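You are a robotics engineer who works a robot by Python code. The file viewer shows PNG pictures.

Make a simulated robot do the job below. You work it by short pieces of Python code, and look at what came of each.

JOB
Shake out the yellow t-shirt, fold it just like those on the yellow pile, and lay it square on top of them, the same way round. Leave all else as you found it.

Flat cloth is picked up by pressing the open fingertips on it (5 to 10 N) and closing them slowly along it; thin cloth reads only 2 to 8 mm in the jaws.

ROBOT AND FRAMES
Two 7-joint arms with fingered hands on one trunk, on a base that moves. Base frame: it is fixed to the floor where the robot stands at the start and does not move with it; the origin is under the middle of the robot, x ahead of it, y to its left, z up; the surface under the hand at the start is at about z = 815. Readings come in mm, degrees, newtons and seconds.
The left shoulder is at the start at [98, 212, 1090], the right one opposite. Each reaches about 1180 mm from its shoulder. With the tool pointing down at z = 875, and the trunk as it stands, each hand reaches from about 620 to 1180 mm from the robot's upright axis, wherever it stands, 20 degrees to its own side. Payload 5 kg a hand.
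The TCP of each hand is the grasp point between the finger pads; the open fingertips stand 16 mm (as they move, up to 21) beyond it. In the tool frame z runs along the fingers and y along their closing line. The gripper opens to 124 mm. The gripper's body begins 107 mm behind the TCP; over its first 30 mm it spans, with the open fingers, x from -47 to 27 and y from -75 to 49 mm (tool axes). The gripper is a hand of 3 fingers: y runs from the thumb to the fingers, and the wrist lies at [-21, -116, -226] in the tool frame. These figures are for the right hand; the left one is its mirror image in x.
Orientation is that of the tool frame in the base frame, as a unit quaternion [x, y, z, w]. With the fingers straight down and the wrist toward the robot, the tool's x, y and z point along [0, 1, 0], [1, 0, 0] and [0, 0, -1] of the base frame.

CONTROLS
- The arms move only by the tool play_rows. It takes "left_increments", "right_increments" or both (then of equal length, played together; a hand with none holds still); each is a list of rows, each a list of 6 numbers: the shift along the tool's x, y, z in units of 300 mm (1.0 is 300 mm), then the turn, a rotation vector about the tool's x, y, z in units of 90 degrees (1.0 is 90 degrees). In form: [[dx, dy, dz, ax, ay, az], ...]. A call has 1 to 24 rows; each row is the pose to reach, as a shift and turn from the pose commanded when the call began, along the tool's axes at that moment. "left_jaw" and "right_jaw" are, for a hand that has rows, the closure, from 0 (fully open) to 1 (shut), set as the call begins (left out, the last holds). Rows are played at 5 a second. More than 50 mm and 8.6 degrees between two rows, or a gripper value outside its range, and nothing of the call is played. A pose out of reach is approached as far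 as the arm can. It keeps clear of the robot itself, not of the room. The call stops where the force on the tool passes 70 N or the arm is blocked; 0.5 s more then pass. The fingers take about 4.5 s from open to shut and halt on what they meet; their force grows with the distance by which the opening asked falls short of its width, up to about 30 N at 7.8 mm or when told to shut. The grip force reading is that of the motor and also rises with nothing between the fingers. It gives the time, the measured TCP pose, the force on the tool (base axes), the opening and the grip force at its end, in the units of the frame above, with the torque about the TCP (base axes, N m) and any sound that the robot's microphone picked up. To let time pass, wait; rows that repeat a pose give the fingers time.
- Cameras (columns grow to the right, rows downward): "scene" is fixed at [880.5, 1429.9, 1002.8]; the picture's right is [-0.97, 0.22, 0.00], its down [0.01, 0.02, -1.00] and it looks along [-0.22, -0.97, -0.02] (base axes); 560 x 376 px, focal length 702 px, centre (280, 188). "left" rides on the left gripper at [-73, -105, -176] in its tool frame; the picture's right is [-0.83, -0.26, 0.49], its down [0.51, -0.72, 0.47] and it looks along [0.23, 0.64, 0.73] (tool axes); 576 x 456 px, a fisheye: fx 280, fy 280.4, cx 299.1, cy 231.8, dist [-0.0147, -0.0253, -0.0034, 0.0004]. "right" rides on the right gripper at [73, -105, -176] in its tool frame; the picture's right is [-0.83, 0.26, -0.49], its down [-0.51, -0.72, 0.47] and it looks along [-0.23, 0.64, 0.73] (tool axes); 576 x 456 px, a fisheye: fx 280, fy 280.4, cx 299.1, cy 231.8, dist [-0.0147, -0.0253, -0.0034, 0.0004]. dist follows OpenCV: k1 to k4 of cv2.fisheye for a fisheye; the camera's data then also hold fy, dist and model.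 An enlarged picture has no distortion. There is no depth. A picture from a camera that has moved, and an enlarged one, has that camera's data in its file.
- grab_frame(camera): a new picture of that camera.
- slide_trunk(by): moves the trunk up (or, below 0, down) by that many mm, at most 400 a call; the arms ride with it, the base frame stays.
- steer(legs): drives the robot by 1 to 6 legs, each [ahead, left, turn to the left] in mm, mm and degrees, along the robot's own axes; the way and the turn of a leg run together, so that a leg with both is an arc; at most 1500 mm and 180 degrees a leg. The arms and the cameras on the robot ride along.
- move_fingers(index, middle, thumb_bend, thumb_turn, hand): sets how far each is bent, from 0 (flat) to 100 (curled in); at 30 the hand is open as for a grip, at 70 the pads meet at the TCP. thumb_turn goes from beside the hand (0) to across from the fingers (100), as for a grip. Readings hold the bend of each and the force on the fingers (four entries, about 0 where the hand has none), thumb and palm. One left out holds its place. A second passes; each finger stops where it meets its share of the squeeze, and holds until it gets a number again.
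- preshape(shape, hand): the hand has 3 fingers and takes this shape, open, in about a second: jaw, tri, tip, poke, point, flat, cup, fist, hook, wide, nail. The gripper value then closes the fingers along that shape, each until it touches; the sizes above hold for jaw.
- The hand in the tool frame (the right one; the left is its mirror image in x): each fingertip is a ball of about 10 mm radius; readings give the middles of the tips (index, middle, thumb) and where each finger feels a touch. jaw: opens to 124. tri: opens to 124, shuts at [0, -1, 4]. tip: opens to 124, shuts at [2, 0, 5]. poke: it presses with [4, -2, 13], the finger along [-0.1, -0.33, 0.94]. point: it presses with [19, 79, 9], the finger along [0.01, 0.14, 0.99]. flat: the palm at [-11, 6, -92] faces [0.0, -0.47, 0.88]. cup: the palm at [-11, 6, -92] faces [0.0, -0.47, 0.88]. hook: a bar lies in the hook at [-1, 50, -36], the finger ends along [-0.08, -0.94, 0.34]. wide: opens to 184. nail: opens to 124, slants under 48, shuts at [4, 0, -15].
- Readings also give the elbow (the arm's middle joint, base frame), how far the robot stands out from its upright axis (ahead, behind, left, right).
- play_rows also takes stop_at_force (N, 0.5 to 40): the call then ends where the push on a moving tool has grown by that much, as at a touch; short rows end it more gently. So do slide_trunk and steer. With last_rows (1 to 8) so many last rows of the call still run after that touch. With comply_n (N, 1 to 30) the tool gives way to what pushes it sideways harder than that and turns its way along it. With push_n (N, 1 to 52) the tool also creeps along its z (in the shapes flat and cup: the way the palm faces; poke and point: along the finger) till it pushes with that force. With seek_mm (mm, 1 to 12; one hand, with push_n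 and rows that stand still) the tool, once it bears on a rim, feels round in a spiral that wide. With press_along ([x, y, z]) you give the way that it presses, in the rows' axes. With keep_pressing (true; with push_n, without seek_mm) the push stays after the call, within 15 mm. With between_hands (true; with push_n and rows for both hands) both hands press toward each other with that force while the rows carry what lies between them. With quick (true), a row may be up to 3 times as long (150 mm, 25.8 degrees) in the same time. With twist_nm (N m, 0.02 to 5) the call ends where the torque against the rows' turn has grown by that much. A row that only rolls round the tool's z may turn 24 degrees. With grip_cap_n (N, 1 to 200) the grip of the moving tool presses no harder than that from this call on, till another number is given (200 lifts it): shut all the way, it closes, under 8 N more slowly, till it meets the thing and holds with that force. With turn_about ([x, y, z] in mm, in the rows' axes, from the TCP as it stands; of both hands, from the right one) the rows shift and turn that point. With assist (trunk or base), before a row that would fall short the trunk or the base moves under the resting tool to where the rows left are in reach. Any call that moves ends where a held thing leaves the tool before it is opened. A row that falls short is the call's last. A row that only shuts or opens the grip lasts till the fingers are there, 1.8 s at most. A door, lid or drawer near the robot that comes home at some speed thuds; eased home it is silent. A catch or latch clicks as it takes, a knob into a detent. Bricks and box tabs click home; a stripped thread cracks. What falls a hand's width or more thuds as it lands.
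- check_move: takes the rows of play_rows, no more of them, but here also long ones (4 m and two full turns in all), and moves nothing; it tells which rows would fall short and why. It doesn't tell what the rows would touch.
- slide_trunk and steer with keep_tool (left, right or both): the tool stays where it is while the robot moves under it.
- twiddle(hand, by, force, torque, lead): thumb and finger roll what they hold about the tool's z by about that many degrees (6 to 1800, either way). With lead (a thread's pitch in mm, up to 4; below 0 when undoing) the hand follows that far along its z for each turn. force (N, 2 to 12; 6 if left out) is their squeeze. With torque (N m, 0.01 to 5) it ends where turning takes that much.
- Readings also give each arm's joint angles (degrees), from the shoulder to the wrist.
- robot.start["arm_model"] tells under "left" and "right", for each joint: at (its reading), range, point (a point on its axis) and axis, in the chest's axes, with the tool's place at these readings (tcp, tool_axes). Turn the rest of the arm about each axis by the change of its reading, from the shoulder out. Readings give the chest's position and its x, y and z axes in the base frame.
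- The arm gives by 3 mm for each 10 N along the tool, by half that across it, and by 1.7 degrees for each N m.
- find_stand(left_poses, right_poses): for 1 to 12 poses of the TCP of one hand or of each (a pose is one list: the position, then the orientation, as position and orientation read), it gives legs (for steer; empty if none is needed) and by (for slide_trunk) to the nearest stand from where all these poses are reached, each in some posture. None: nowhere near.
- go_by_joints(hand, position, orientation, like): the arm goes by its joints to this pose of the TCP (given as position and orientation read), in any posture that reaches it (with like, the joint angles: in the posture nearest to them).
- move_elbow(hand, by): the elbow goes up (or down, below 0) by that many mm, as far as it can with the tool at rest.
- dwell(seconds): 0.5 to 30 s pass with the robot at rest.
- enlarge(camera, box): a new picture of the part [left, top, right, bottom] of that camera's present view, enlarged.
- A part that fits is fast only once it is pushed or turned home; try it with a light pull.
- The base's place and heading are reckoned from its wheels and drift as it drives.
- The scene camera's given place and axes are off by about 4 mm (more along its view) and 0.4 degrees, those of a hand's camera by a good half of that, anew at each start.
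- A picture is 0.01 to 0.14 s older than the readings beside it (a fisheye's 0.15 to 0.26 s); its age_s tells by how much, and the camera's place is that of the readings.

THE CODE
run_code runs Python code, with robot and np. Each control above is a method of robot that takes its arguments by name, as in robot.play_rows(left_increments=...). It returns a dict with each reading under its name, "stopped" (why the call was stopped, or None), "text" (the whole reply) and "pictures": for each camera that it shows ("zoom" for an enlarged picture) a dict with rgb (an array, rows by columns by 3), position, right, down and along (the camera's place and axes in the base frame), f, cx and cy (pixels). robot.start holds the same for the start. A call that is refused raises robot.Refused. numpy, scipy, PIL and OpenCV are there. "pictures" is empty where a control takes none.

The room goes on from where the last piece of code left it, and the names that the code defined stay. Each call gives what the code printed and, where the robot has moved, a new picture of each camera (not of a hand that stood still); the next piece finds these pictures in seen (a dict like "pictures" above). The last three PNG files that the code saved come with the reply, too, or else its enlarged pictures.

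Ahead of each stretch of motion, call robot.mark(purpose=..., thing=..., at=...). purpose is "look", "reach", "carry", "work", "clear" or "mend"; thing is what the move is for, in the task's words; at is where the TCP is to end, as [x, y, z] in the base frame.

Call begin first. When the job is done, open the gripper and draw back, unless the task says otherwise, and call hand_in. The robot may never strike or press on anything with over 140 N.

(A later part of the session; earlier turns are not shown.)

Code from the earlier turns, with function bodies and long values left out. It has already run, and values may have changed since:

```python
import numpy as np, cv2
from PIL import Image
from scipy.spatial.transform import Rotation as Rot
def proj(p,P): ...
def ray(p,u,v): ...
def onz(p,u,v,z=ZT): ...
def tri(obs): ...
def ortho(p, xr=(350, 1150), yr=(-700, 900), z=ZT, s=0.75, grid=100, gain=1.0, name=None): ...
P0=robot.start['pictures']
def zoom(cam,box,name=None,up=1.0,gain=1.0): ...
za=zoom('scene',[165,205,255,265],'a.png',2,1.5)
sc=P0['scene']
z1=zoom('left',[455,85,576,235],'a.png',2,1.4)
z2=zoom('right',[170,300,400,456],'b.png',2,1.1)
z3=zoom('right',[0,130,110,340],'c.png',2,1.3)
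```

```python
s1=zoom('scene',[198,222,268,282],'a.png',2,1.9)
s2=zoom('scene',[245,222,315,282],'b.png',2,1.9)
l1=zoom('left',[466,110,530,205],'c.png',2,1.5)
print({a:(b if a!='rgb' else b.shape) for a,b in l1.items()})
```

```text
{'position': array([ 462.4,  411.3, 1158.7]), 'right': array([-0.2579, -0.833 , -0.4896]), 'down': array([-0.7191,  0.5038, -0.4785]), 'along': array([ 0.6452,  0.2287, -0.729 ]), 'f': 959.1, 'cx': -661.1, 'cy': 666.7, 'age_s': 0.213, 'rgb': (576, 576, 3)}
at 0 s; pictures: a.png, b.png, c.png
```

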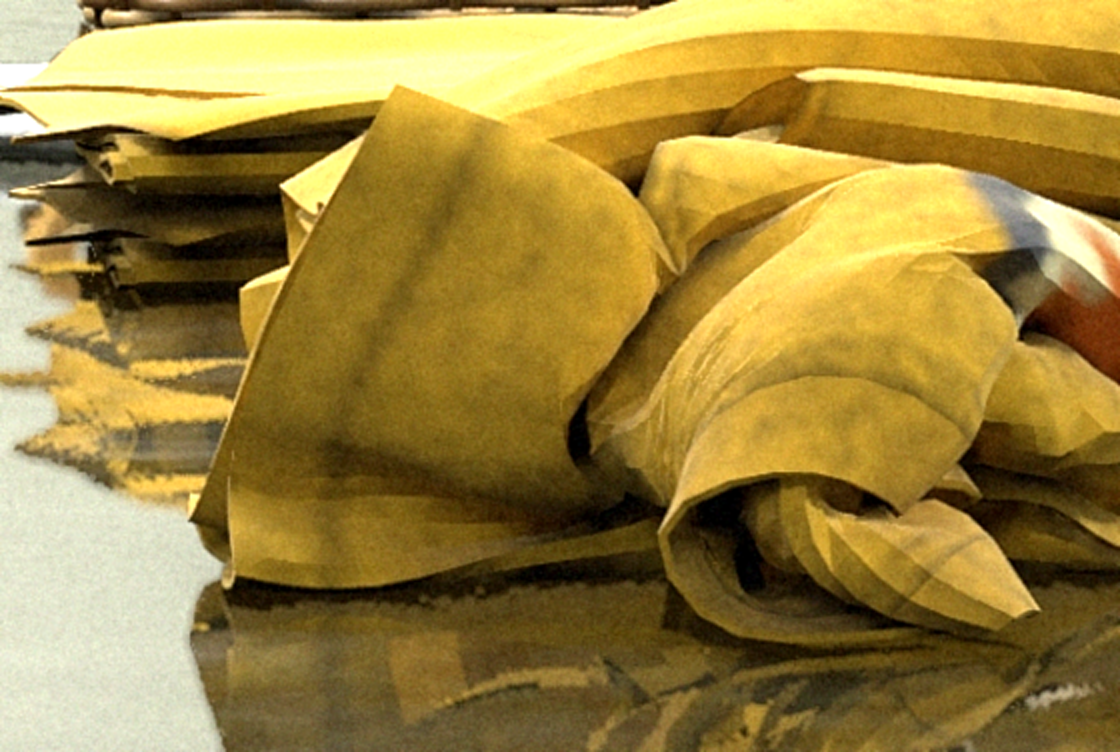

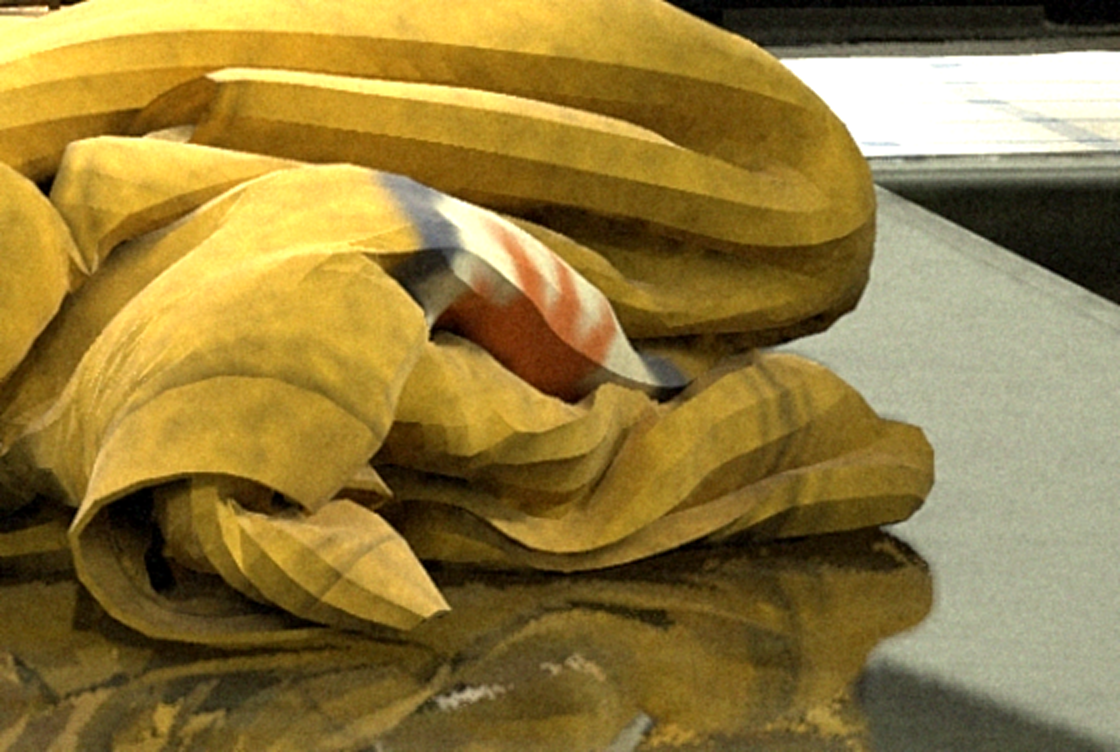

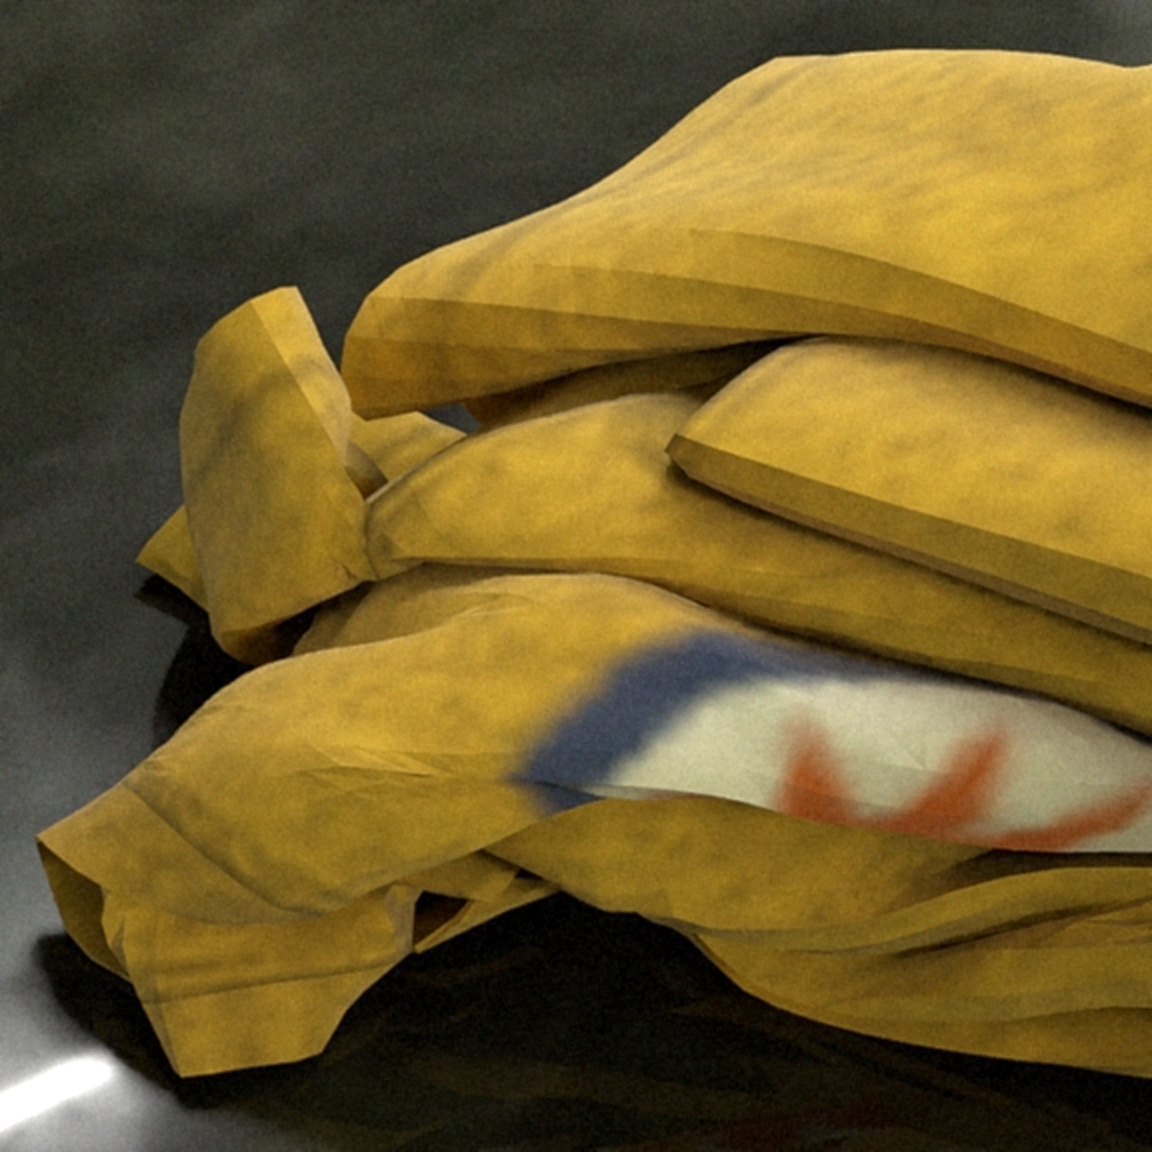

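```python
print('tip',tri([(s1,398/2,87/2),(l1,256/2,300/2)]),tri([(s1,398/2,87/2),(l1,295/2,288/2)]))
print('low',tri([(s1,228/2,585/2),(l1,137/2,560/2)]))
print('inner',tri([(s1,675/2,275/2),(l1,368/2,578/2)]),tri([(s1,675/2,275/2),(l1,368/2,500/2)]))
print('collar pk',tri([(s1,1038/2,610/2),(l1,182/2,1075/2)]),tri([(s1,1038/2,610/2),(l1,322/2,1052/2)]))
print('pleat',tri([(s1,800/2,75/2),(l1,668/2,445/2)]))
LAST=dict(robot.start)
def upd(r):
    global LAST
    for k,v in r.items():
        if k!='pictures': LAST[k]=v
    return r
def pose(h): return np.array(LAST[h+'_position'],float),Rot.from_quat(LAST[h+'_orientation'])
R0=Rot.from_matrix(np.array([[0,1,0],[1,0,0],[0,0,-1]],float).T)
def ori(yaw=0,pitch=0,roll=0):
    # yaw: thumb->finger line about +z; pitch>0 tips the fingers forward (toward horizontal); roll>0 tips them to the hand's left
    return Rot.from_euler('z',yaw,degrees=True)*Rot.from_euler('y',-pitch,degrees=True)*Rot.from_euler('x',roll,degrees=True)*R0
def torow(p0,r0,p,r):
    return list(r0.inv().apply(np.asarray(p,float)-p0)/300)+list((r0.inv()*r).as_rotvec(degrees=True)/90)
def chk(**kw):
    a={}
    for h,ws in kw.items():
        p0,r0=pose(h); a[h+'_increments']=[torow(p0,r0,p,r) for p,r in ws]
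    return robot.check_move(**a)['text']
print(ori(0,45,0).apply([0,0,1]),ori(0,0,30).apply([0,0,1]))
print(chk(left=[([700,200,1000],ori(-60)),([730,175,860],ori(-60))]))
print(chk(right=[([700,100,1000],ori(60)),([730,175,860],ori(60))]))
print(chk(left=[([600,200,1200],ori(-60,30)),([500,150,1400],ori(-60,70))]))
```

```text
tip (array([705.50908572, 195.63523666, 899.9679478 ]), [0.18459727235039936, 0.18459727235049692]) (array([704.53286444, 190.54221543, 899.26132783]), [0.5606391008324275, 0.5606391008327092])
low (array([729.57993077, 191.32226365, 829.78565657]), [0.27232611034041326, 0.2723261103404017])
inner (array([667.75259723, 205.08737501, 873.66828421]), [0.21504476710384354, 0.2150447671039071]) (array([671.18447241, 201.40294619, 877.19967492]), [5.759697729992384, 5.759697729992517])
collar pk (array([628.22559958, 259.24756576, 833.14170729]), [1.6602534827134878, 1.6602534827137332]) (array([623.32067267, 241.06429563, 829.84883168]), [0.538959866762676, 0.5389598667625743])
pleat (array([645.46761484, 188.34341605, 899.28679205]), [1.264657830600461, 1.2646578306003804])
[ 0.70710678  0.         -0.70710678] [ 0.         0.5       -0.8660254]
every row is in reach
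left fingertips at the last pose, as now bent (base frame): [[757.0, 109.0, 856.0], [779.0, 121.0, 855.0], [693.0, 237.0, 858.0]]
every row is in reach
right fingertips at the last pose, as now bent (base frame): [[758.0, 241.0, 857.0], [780.0, 230.0, 856.0], [694.0, 113.0, 858.0]]
every row is in reach
left fingertips at the last pose, as now bent (base frame): [[506.0, 121.0, 1465.0], [528.0, 133.0, 1465.0], [488.0, 170.0, 1332.0]]
at 0 s; pictures: scene
```

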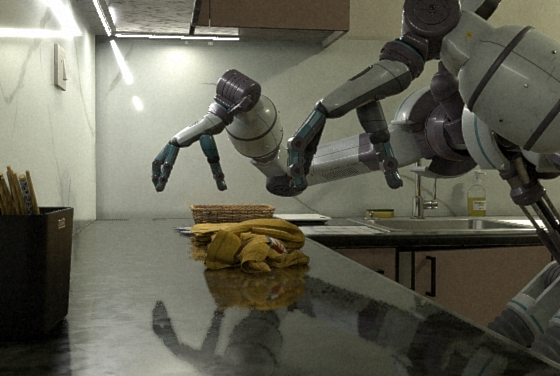

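```python
from scipy.interpolate import PchipInterpolator
from scipy.spatial.transform import Slerp
def path(h,ws,ts=None):
    p0,r0=pose(h)
    P=np.array([p0]+[np.asarray(w[0],float) for w in ws]); Rs=[r0]+[w[1] for w in ws]
    if ts is None:
        seg=[max(np.linalg.norm(P[i+1]-P[i])/45,(Rs[i].inv()*Rs[i+1]).magnitude()*57.3/7.5,1e-3) for i in range(len(ws))]
        ts=np.cumsum(seg)/np.sum(seg)
    T=np.r_[0,ts]
    f=PchipInterpolator(T,P); s=Slerp(T,Rot.concatenate(Rs))
    return lambda t:(f(min(max(t,0),1)),s(min(max(t,0),1)))
def ease(u,a=0.2):
    v=1/(1-a)
    return v*u*u/(2*a) if u<a else (1-v*(1-u)**2/(2*a) if u>1-a else v*(u-a/2))
def sample(fs,step=45,ang=7.5,nmin=1):
    for n in range(nmin,400):
        S={h:[f(ease(i/n)) for i in range(n+1)] for h,f in fs.items()}
        if all(np.linalg.norm(s[i+1][0]-s[i][0])<=step and (s[i][1].inv()*s[i+1][1]).magnitude()*57.3<=ang for s in S.values() for i in range(n)):
            return {h:s[1:] for h,s in S.items()}
def brief(r):
    o='t %.1f stopped %s'%(r['t'],r['stopped'])
    for h in ('left','right'):
        o+='\n %s p%s F%s gap %s grip %s ff%s j%s el%s'%(h,LAST[h+'_position'],LAST[h+'_wrist_force'],LAST[h+'_finger_gap'],LAST[h+'_grip_force'],LAST[h+'_finger forces'],np.round(LAST[h+'_joint angles']).astype(int).tolist(),np.round(LAST[h+'_elbow']).astype(int).tolist())
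    extra=[l for l in r['text'].split('\n') if not l.startswith(('left_','right_','t:','trunk travel','robot x','stands out','chest '))]
    print(o,'\n',LAST['robot x, y, heading'],LAST['chest position'],extra)
def play(S,jaws={},quiet=False,**kw):
    n=len(next(iter(S.values()))); k=int(np.ceil(n/24)); b=np.linspace(0,n,k+1).round().astype(int)
    for i in range(k):
        a={}
        for h,s in S.items():
            p0,r0=pose(h); a[h+'_increments']=[torow(p0,r0,p,r) for p,r in s[b[i]:b[i+1]]]
            if h in jaws and i==0: a[h+'_jaw']=jaws[h]
        r=upd(robot.play_rows(**a,**kw))
        if r['stopped']: break
    if not quiet: brief(r)
    return r
def move(left=None,right=None,lj=None,rj=None,step=45,ang=7.5,nmin=1,hold=0,ts=None,dry=False,**kw):
    fs={h:path(h,w,ts) for h,w in (('left',left),('right',right)) if w}
    S=sample(fs,step,ang,nmin)
    for h in S: S[h]+= [S[h][-1]]*hold
    if dry:
        n=len(next(iter(S.values()))); idx=sorted(set(np.linspace(0,n-1,min(n,24)).round().astype(int)))
        print(n,'rows:',chk(**{h:[s[i] for i in idx] for h,s in S.items()})); return
    return play(S,{h:j for h,j in (('left',lj),('right',rj)) if j is not None},**kw)
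L=[([740,270,1020],ori(-95))]; Rr=[([770,-30,1030],ori(80))]
move(L,Rr,dry=True)
```

```text
16 rows: right hand would fall short: row 11, 12, 13, 14, 15, 16 (row 11: joint 7 at its end (1 is at the shoulder); short by 17.0 mm and 7.0 degrees; another posture of the arm reaches the last pose; with assist the robot looks for a place from which the rows are in reach)
left fingertips at the last pose, as now bent (base frame): [[724.0, 200.0, 1016.0], [749.0, 198.0, 1015.0], [746.0, 341.0, 1018.0]]
right fingertips at the last pose, as now bent (base frame): [[774.0, 41.0, 1026.0], [798.0, 38.0, 1025.0], [758.0, -101.0, 1028.0]]
at 0 s; pictures: scene
```

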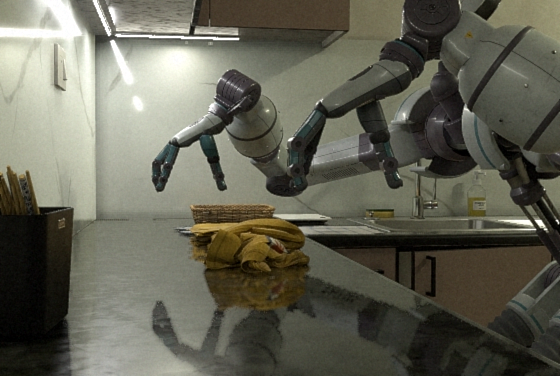

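```python
from scipy.optimize import least_squares
AM=robot.start['arm_model']
def chest(): return np.array(LAST['chest position'],float),np.array(LAST['chest axes'],float).T
def fk(h,q,ch=None,full=False):
    m=AM[h]; cp,cR=ch or chest()
    R=np.eye(3);t=np.zeros(3);pts=[]
    for i in range(7):
        a=np.array(m['axis'][i]);a=a/np.linalg.norm(a);p=np.array(m['point'][i])
        pts.append(cp+cR@(R@p+t))
        Ri=cv2.Rodrigues(a*np.radians(q[i]-m['at'][i]))[0]
        t=R@(p-Ri@p)+t;R=R@Ri
    P=cp+cR@(R@np.array(m['tcp'])+t); M=cR@R@np.array(m['tool_axes']).T
    return (P,M,np.array(pts)) if full else (P,M)
def ik(h,p,r,q0,ch=None,w=0.02):
    rg=np.array(AM[h]['range']);Rm=r.as_matrix();q0=np.clip(np.array(q0,float),rg[:,0]+.5,rg[:,1]-.5)
    def f(q):
        P,M=fk(h,q,ch); return np.r_[P-p,300*cv2.Rodrigues(M@Rm.T)[0].ravel(),w*(q-q0)]
    s=least_squares(f,q0,bounds=(rg[:,0],rg[:,1]))
    return s.x,np.linalg.norm(s.fun[:6])
for h in('left','right'): print(fk(h,LAST[h+'_joint angles']))
for h,s in (('left',-1),('right',1)):
  for q0 in ([38,70,29,127,72,-94,26],[102,50,-49,121,-125,98,-125],[102,50,-49,121,55,-98,55]):
    print(h,q0)
    for yaw,pit in [(-45,0),(0,0),(45,0),(90,0),(120,0),(0,45),(0,90),(45,45),(90,45)]:
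        q,e=ik(h,np.array([750,-s*150,950]),ori(s*yaw,pit),q0)
        print('  ',yaw,pit,np.round(q).astype(int),round(e,1),np.round(fk(h,q,full=True)[2][3]))
```

```text
(array([567.96207999, 483.23311162, 983.70161983]), array([[-0.00179263,  0.9999527 ,  0.00625632],
       [ 0.9999969 ,  0.00178642, -0.00492343],
       [-0.00488486,  0.00625203, -0.99995177]]))
(array([ 721.46867437, -202.54047763,  952.85233619]), array([[ 3.09289005e-03,  9.99895387e-01, -7.85252360e-03],
       [ 9.99997666e-01, -3.10332762e-03, -9.35930909e-04],
       [-9.33938294e-04, -7.85244007e-03, -9.99899083e-01]]))
left [38, 70, 29, 127, 72, -94, 26]
   -45 0 [ 125   39  -78  112   58 -115  106] 0.0 [ 491.  487. 1092.]
   0 0 [  88   27  -27  117   34 -115   38] 0.0 [460. 412. 847.]
   45 0 [  87   30  -21  109   62 -102    0] 0.0 [448. 439. 853.]
   90 0 [  91   23  -18   94   80 -114  -40] 0.0 [482. 389. 864.]
   120 0 [ 101   29  -36   84  100 -115  -64] 0.0 [501. 423. 938.]
   0 45 [ 60  24 -20 135  -5 -75  32] 0.0 [310. 397. 702.]
   0 90 [ 37  -3  -4 124  22   3 -26] 0.0 [141. 183. 613.]
   45 45 [ 59  31  -3 121  68 -57 -15] 0.0 [293. 456. 726.]
   90 45 [  76   15    5   90  100 -100  -49] 0.0 [421. 343. 761.]
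left [102, 50, -49, 121, -125, 98, -125]
   -45 0 [ 125   39  -78  112 -122  115  -74] 0.0 [ 491.  487. 1092.]
   0 0 [ 105   44  -52  117 -128   99 -124] 0.0 [447. 521. 977.]
   45 0 [ 102   47  -47  109 -104   82 -172] 0.0 [424. 543. 971.]
   90 0 [ 170   41 -144  121 -100   15 -172] 171.9 [ 388.  509. 1331.]
   120 0 [ 170   36 -147  123 -124    3 -172] 256.3 [ 406.  479. 1343.]
   0 45 [ 170   32 -147  134 -164   77  -48] 36.3 [ 419.  447. 1358.]
   0 90 [  39   16   -3  123 -164   -2 -172] 94.9 [156. 344. 633.]
   45 45 [  90   68  -57  121 -116   15 -165] 0.0 [279. 644. 985.]
   90 45 [ 146   53 -127   90 -164  -58 -109] 0.0 [ 398.  577. 1176.]
left [102, 50, -49, 121, 55, -98, 55]
   -45 0 [ 125   39  -78  112   58 -115  106] 0.0 [ 491.  487. 1092.]
   0 0 [105  44 -52 117  52 -99  56] 0.0 [447. 521. 977.]
   45 0 [100  45 -44 109  75 -84   7] 0.0 [427. 534. 956.]
   90 0 [  97   35  -34   94   92 -100  -39] 0.0 [468. 467. 923.]
   120 0 [ 101   29  -36   84  100 -115  -64] 0.0 [501. 423. 938.]
   0 45 [ 87  52 -55 135  -3 -77  70] 0.0 [358. 569. 904.]
   0 90 [ 91  53 -85 124 -70 -80 108] 0.0 [357. 574. 911.]
   45 45 [ 90  68 -56 121  64 -15  15] 0.0 [279. 643. 984.]
   90 45 [ 76  21  -1  90 105 -94 -50] 0.0 [411. 384. 770.]
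right [38, 70, 29, 127, 72, -94, 26]
   -45 0 [ 125   39  -78  112   58 -115  106] 0.0 [ 491. -487. 1092.]
   0 0 [  88   27  -27  117   34 -115   38] 0.0 [ 460. -412.  847.]
   45 0 [  87   30  -21  109   61 -102    0] 0.0 [ 448. -438.  852.]
   90 0 [  91   23  -18   94   80 -114  -40] 0.0 [ 482. -389.  864.]
   120 0 [ 101   29  -36   84  100 -115  -64] 0.0 [ 501. -423.  938.]
   0 45 [ 60  24 -20 135  -5 -75  32] 0.0 [ 310. -397.  702.]
   0 90 [ 37  -3  -4 124  22   3 -26] 0.0 [ 141. -183.  613.]
   45 45 [ 59  31  -3 121  68 -57 -15] 0.0 [ 293. -457.  727.]
   90 45 [  76   16    5   90  100 -100  -49] 0.0 [ 421. -343.  761.]
right [102, 50, -49, 121, -125, 98, -125]
   -45 0 [ 125   39  -78  112 -122  115  -74] 0.0 [ 491. -487. 1092.]
   0 0 [ 105   44  -52  117 -128   99 -124] 0.0 [ 447. -521.  979.]
   45 0 [ 102   47  -47  109 -104   82 -172] 0.0 [ 424. -543.  972.]
   90 0 [ 170   41 -144  121 -100   15 -172] 171.9 [ 388. -509. 1331.]
   120 0 [ 170   36 -147  123 -124    3 -172] 256.3 [ 406. -479. 1343.]
   0 45 [ 170   32 -147  134 -164   77  -48] 36.3 [ 419. -448. 1358.]
   0 90 [  39   16   -3  123 -164   -2 -172] 94.8 [ 156. -344.  633.]
   45 45 [  90   68  -56  121 -116   15 -165] 0.0 [ 279. -643.  985.]
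   90 45 [ 146   53 -127   90 -164  -58 -109] 0.0 [ 397. -577. 1176.]
right [102, 50, -49, 121, 55, -98, 55]
   -45 0 [ 125   39  -78  112   58 -115  106] 0.0 [ 491. -487. 1092.]
   0 0 [105  44 -53 117  52 -98  57] 0.0 [ 447. -523.  982.]
   45 0 [100  45 -44 109  75 -84   7] 0.0 [ 427. -534.  957.]
   90 0 [  98   35  -34   94   92 -100  -39] 0.0 [ 468. -468.  924.]
   120 0 [ 101   29  -36   84  100 -115  -64] 0.0 [ 501. -423.  938.]
   0 45 [ 87  52 -55 135  -3 -77  70] 0.0 [ 358. -569.  904.]
   0 90 [ 91  53 -85 124 -70 -80 108] 0.0 [ 357. -574.  911.]
   45 45 [ 90  68 -56 121  64 -15  15] 0.0 [ 279. -643.  985.]
   90 45 [ 76  21  -1  90 105 -94 -50] 0.0 [ 410. -386.  771.]
at 0 s; pictures: none, as the robot has not moved
```

```python
qa=np.array(LAST['right_joint angles'])
for tgt,o in [([740,-40,1040],ori(75)),([700,-100,1060],ori(60,10))]:
    qb,e=ik('right',np.array(tgt),o,[102,50,-49,110,75,-85,0]); print(np.round(qb),e)
    for t in np.linspace(0,1,11):
        P,M,pts=fk('right',qa+(qb-qa)*t,full=True)
        print(round(t,1),np.round(P),np.round(P+M@[0,85,10]),np.round(P+M@[0,-85,10]),'wr',np.round(pts[5]),'el',np.round(pts[3]))
```

```text
[111.  32. -47.  98.  91. -90. -14.] 0.0022322503495541455
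0.0 [ 721. -203.  953.] [ 806. -203.  942.] [ 636. -202.  944.] wr [ 607. -223. 1179.] el [ 405. -564.  982.]
0.1 [691. -74. 990.] [773. -56. 971.] [606. -82. 993.] wr [ 621. -218. 1188.] el [ 417. -554.  982.]
0.2 [ 653.   16. 1088.] [ 727.   50. 1060.] [ 5.720e+02 -1.000e+00  1.108e+03] wr [ 635. -213. 1196.] el [ 429. -543.  984.]
0.3 [ 646.   46. 1218.] [ 707.   96. 1184.] [ 576.   14. 1255.] wr [ 648. -208. 1204.] el [ 440. -531.  985.]
0.4 [ 690.   21. 1332.] [ 734.   87. 1300.] [ 641.  -31. 1379.] wr [ 661. -202. 1213.] el [ 451. -520.  987.]
0.5 [ 777.  -31. 1386.] [ 806.   47. 1364.] [ 753. -102. 1426.] wr [ 674. -195. 1222.] el [ 462. -508.  990.]
0.6 [ 873.  -76. 1361.] [ 891.    8. 1356.] [ 868. -159. 1381.] wr [ 686. -188. 1230.] el [ 472. -495.  993.]
0.7 [ 933.  -91. 1273.] [ 951.   -7. 1283.] [ 934. -176. 1268.] wr [ 698. -181. 1239.] el [ 483. -483.  996.]
0.8 [ 927.  -74. 1163.] [ 952.    6. 1177.] [ 921. -157. 1140.] wr [ 709. -174. 1248.] el [ 492. -470. 1000.]
0.9 [ 854.  -48. 1075.] [ 883.   32. 1082.] [ 835. -128. 1051.] wr [ 720. -166. 1257.] el [ 501. -457. 1005.]
1.0 [ 740.  -40. 1040.] [ 762.   42. 1030.] [ 718. -122. 1030.] wr [ 731. -157. 1266.] el [ 510. -444. 1009.]
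[106.  45. -40. 113.  88. -80.   1.] 0.000580476862148634
0.0 [ 721. -203.  953.] [ 806. -203.  942.] [ 636. -202.  944.] wr [ 607. -223. 1179.] el [ 405. -564.  982.]
0.1 [683. -84. 988.] [765. -69. 968.] [598. -90. 991.] wr [ 611. -225. 1188.] el [ 409. -561.  983.]
0.2 [ 6.370e+02 -1.000e+00  1.079e+03] [ 710.   29. 1048.] [ 555.  -16. 1102.] wr [ 615. -226. 1196.] el [ 412. -558.  984.]
0.3 [ 616.   26. 1202.] [ 675.   74. 1163.] [ 548.   -4. 1244.] wr [ 619. -228. 1204.] el [ 416. -555.  985.]
0.4 [ 642.    2. 1315.] [ 682.   68. 1277.] [ 598.  -50. 1367.] wr [ 623. -230. 1212.] el [ 420. -552.  986.]
0.5 [ 711.  -51. 1378.] [ 730.   29. 1353.] [ 696. -123. 1421.] wr [ 626. -232. 1221.] el [ 423. -549.  987.]
0.6 [ 794. -102. 1371.] [ 801.  -16. 1369.] [ 800. -185. 1388.] wr [ 630. -234. 1229.] el [ 427. -546.  988.]
0.7 [ 854. -128. 1302.] [ 862.  -45. 1323.] [ 865. -211. 1287.] wr [ 633. -236. 1237.] el [ 430. -543.  990.]
0.8 [ 860. -125. 1203.] [ 881.  -49. 1235.] [ 857. -202. 1165.] wr [ 636. -238. 1246.] el [ 434. -539.  991.]
0.9 [ 803. -108. 1112.] [ 840.  -35. 1138.] [ 778. -178. 1071.] wr [ 639. -241. 1254.] el [ 438. -536.  992.]
1.0 [ 700. -100. 1060.] [ 743.  -26. 1065.] [ 659. -171. 1035.] wr [ 642. -243. 1262.] el [ 441. -533.  994.]
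at 0 s; pictures: none, as the robot has not moved
```

```python
tgt=[700,-70,1050];o=ori(70,0)
qb,e=ik('right',np.array(tgt),o,[102,50,-49,110,75,-85,0]);print(np.round(qb),e)
robot.mark(purpose='reach',thing='yellow t-shirt',at=tgt)
try:
    r=upd(robot.go_by_joints(hand='right',position=tgt,orientation=list(o.as_quat()),like=list(qb)));brief(r)
    robot.mark(purpose='reach',thing='yellow t-shirt',at=[735,250,1000])
    move([([735,250,1000],ori(-95))],lj=0.6)
except robot.Refused as ex: print('refused',ex)
```

```text
[111.  38. -45. 106.  91. -90.  -6.] 0.0007483379908311348
t 6.7 stopped None
 left p[567.9, 482.8, 983.9] F[-0.2, -0.1, 0.0] gap 123.5 grip 0.1 ff[0.1, 0.0, 0.1, 0.0, 0.0, 0.0] j[38, 70, 29, 127, 72, -94, 26] el[136, 666, 941]
 right p[700.6, -70.0, 1050.7] F[0.0, -0.2, -0.4] gap 123.8 grip 0.0 ff[0.0, 0.0, 0.0, 0.0, 0.0, 0.0] j[118, 42, -56, 106, 97, -82, -6] el[471, -512, 1060] 
 [-3.2, -0.5, 0.2] [82.2, -0.2, 1101.4] []
t 10.4 stopped None
 left p[734.0, 250.1, 999.0] F[0.0, 0.1, -0.2] gap 49.0 grip 0.0 ff[0.1, 0.0, 0.0, 0.0, 0.0, 0.1] j[104, 45, -39, 91, 105, -103, -48] el[436, 536, 985]
 right p[699.8, -69.8, 1050.2] F[0.0, 0.1, -0.3] gap 123.8 grip 0.1 ff[0.1, 0.0, 0.0, 0.1, 0.1, 0.0] j[118, 42, -56, 106, 97, -82, -6] el[471, -512, 1060] 
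 [-3.2, -0.5, 0.2] [82.1, -0.1, 1101.8] ["left joints allow a turn about the tool's z of: [120.0, -230.0]"]
at 10 s; pictures: scene, right, left
```

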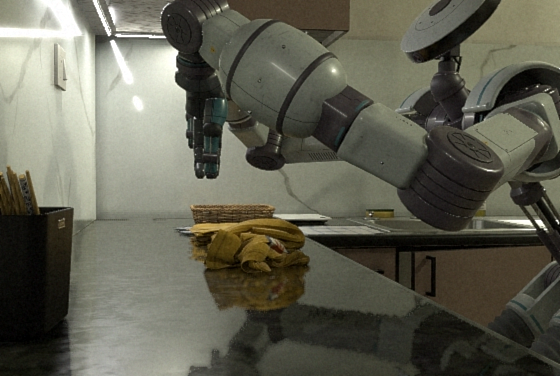

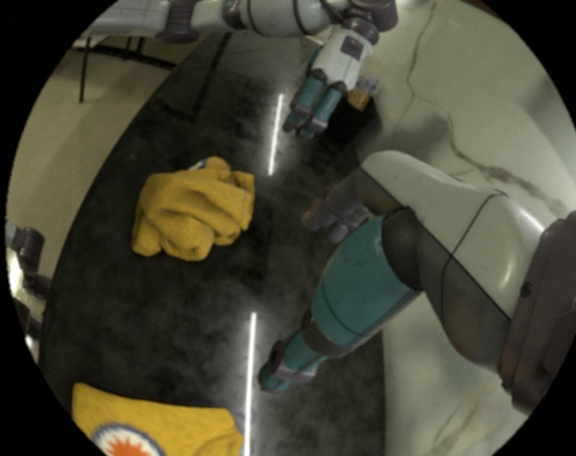

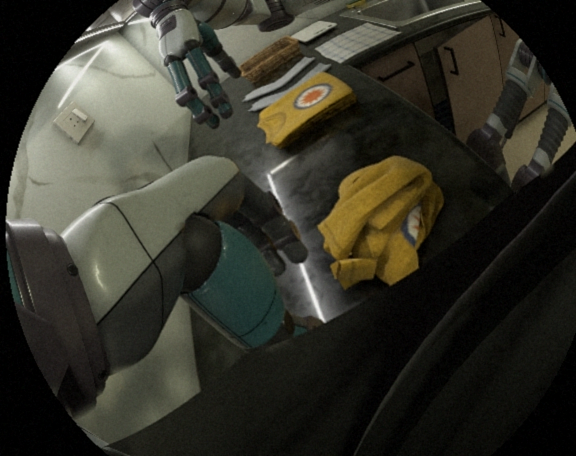

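```python
l2=zoom('left',[312,150,452,295],'a.png',2,1.7)
r2=zoom('right',[128,148,262,268],'b.png',2,1.5)
l3=zoom('left',[252,66,362,152],'c.png',2,1.7)
```

```text
at 10 s; pictures: a.png, b.png, c.png
```

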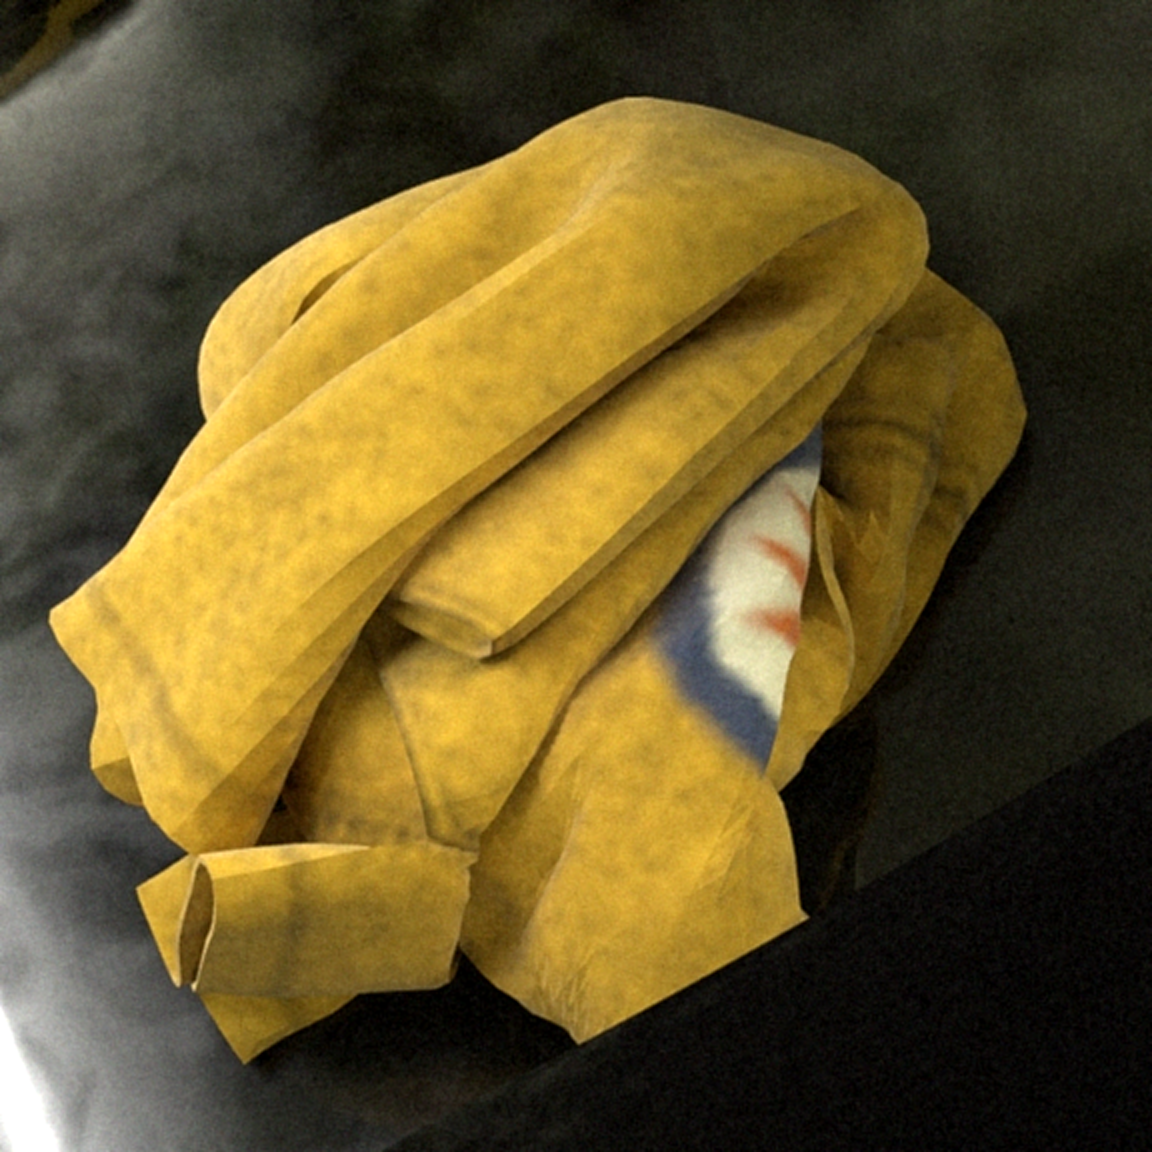

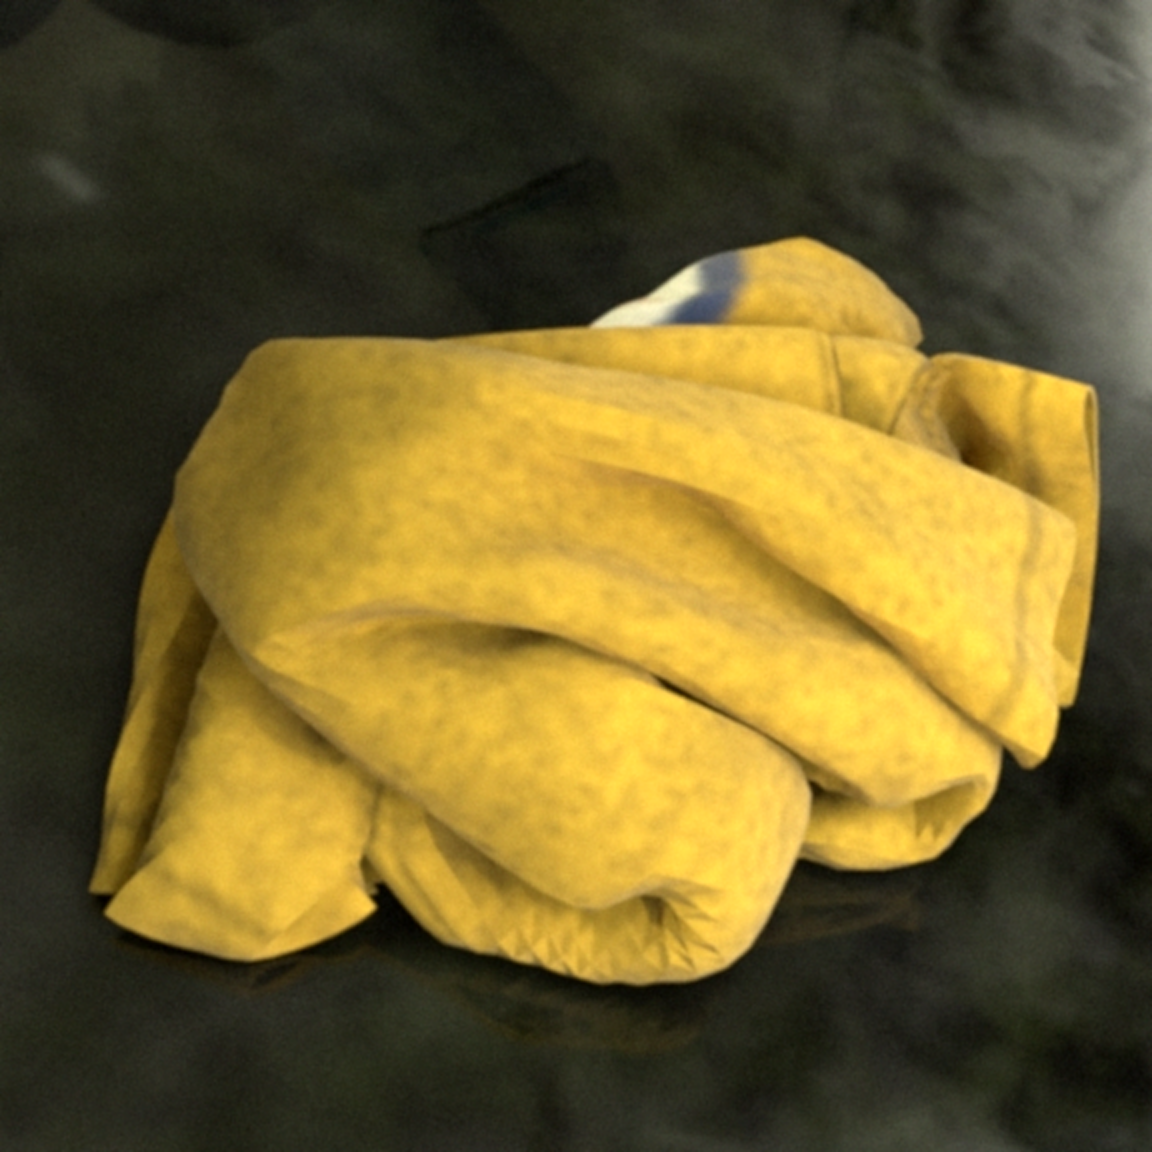

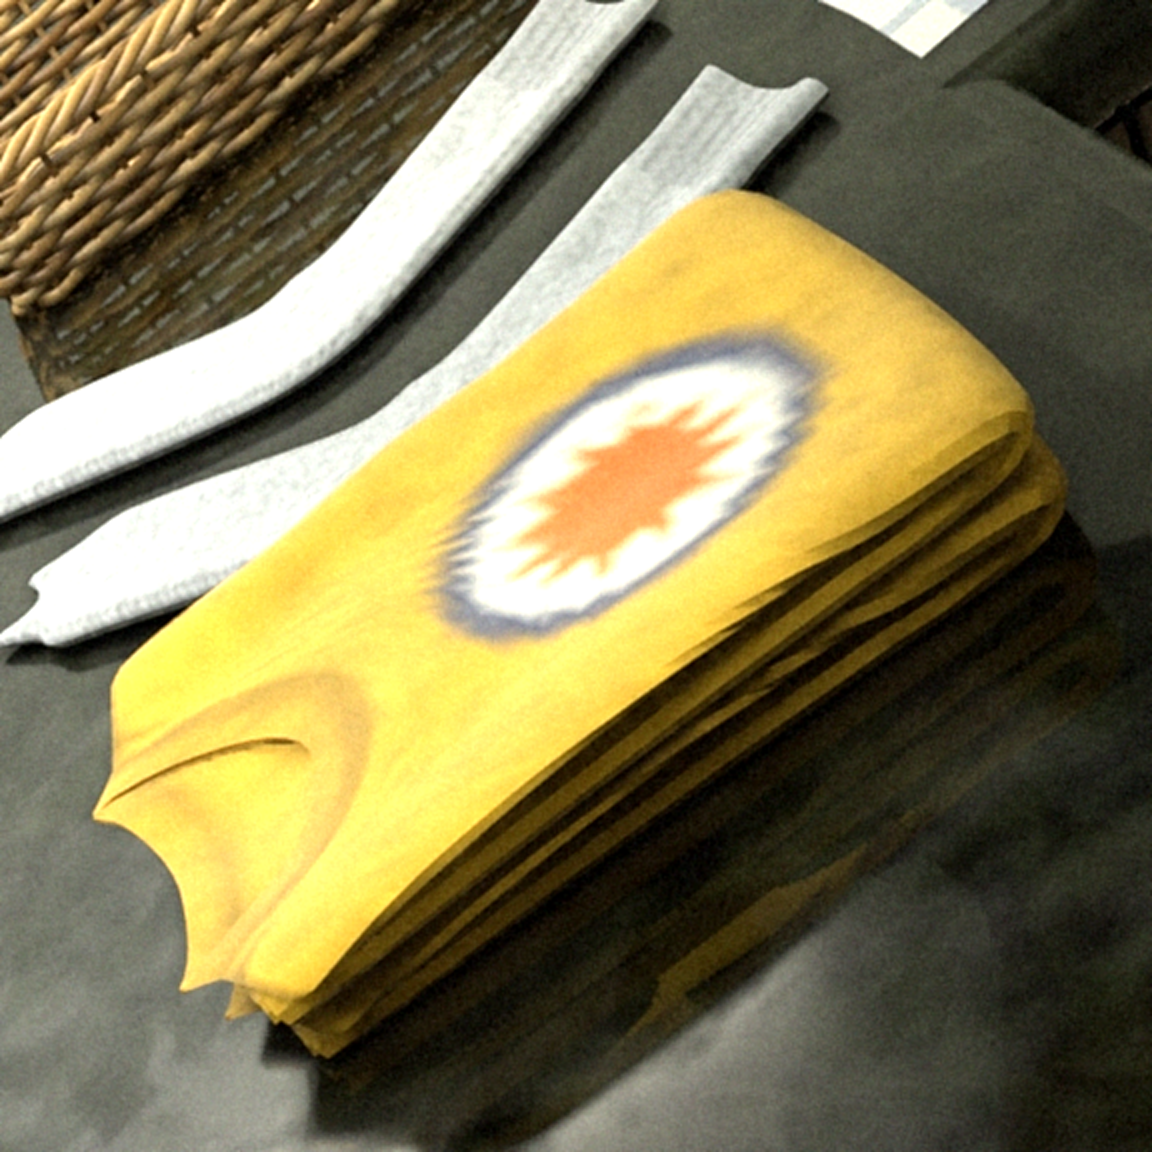

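```python
l4=zoom('left',[318,222,400,294],'a.png',2,1.8)
r3=zoom('right',[205,158,260,240],'b.png',2,1.5)
l5=zoom('left',[392,165,448,262],'c.png',2,2.0)
```

```text
at 10 s; pictures: a.png, b.png, c.png
```

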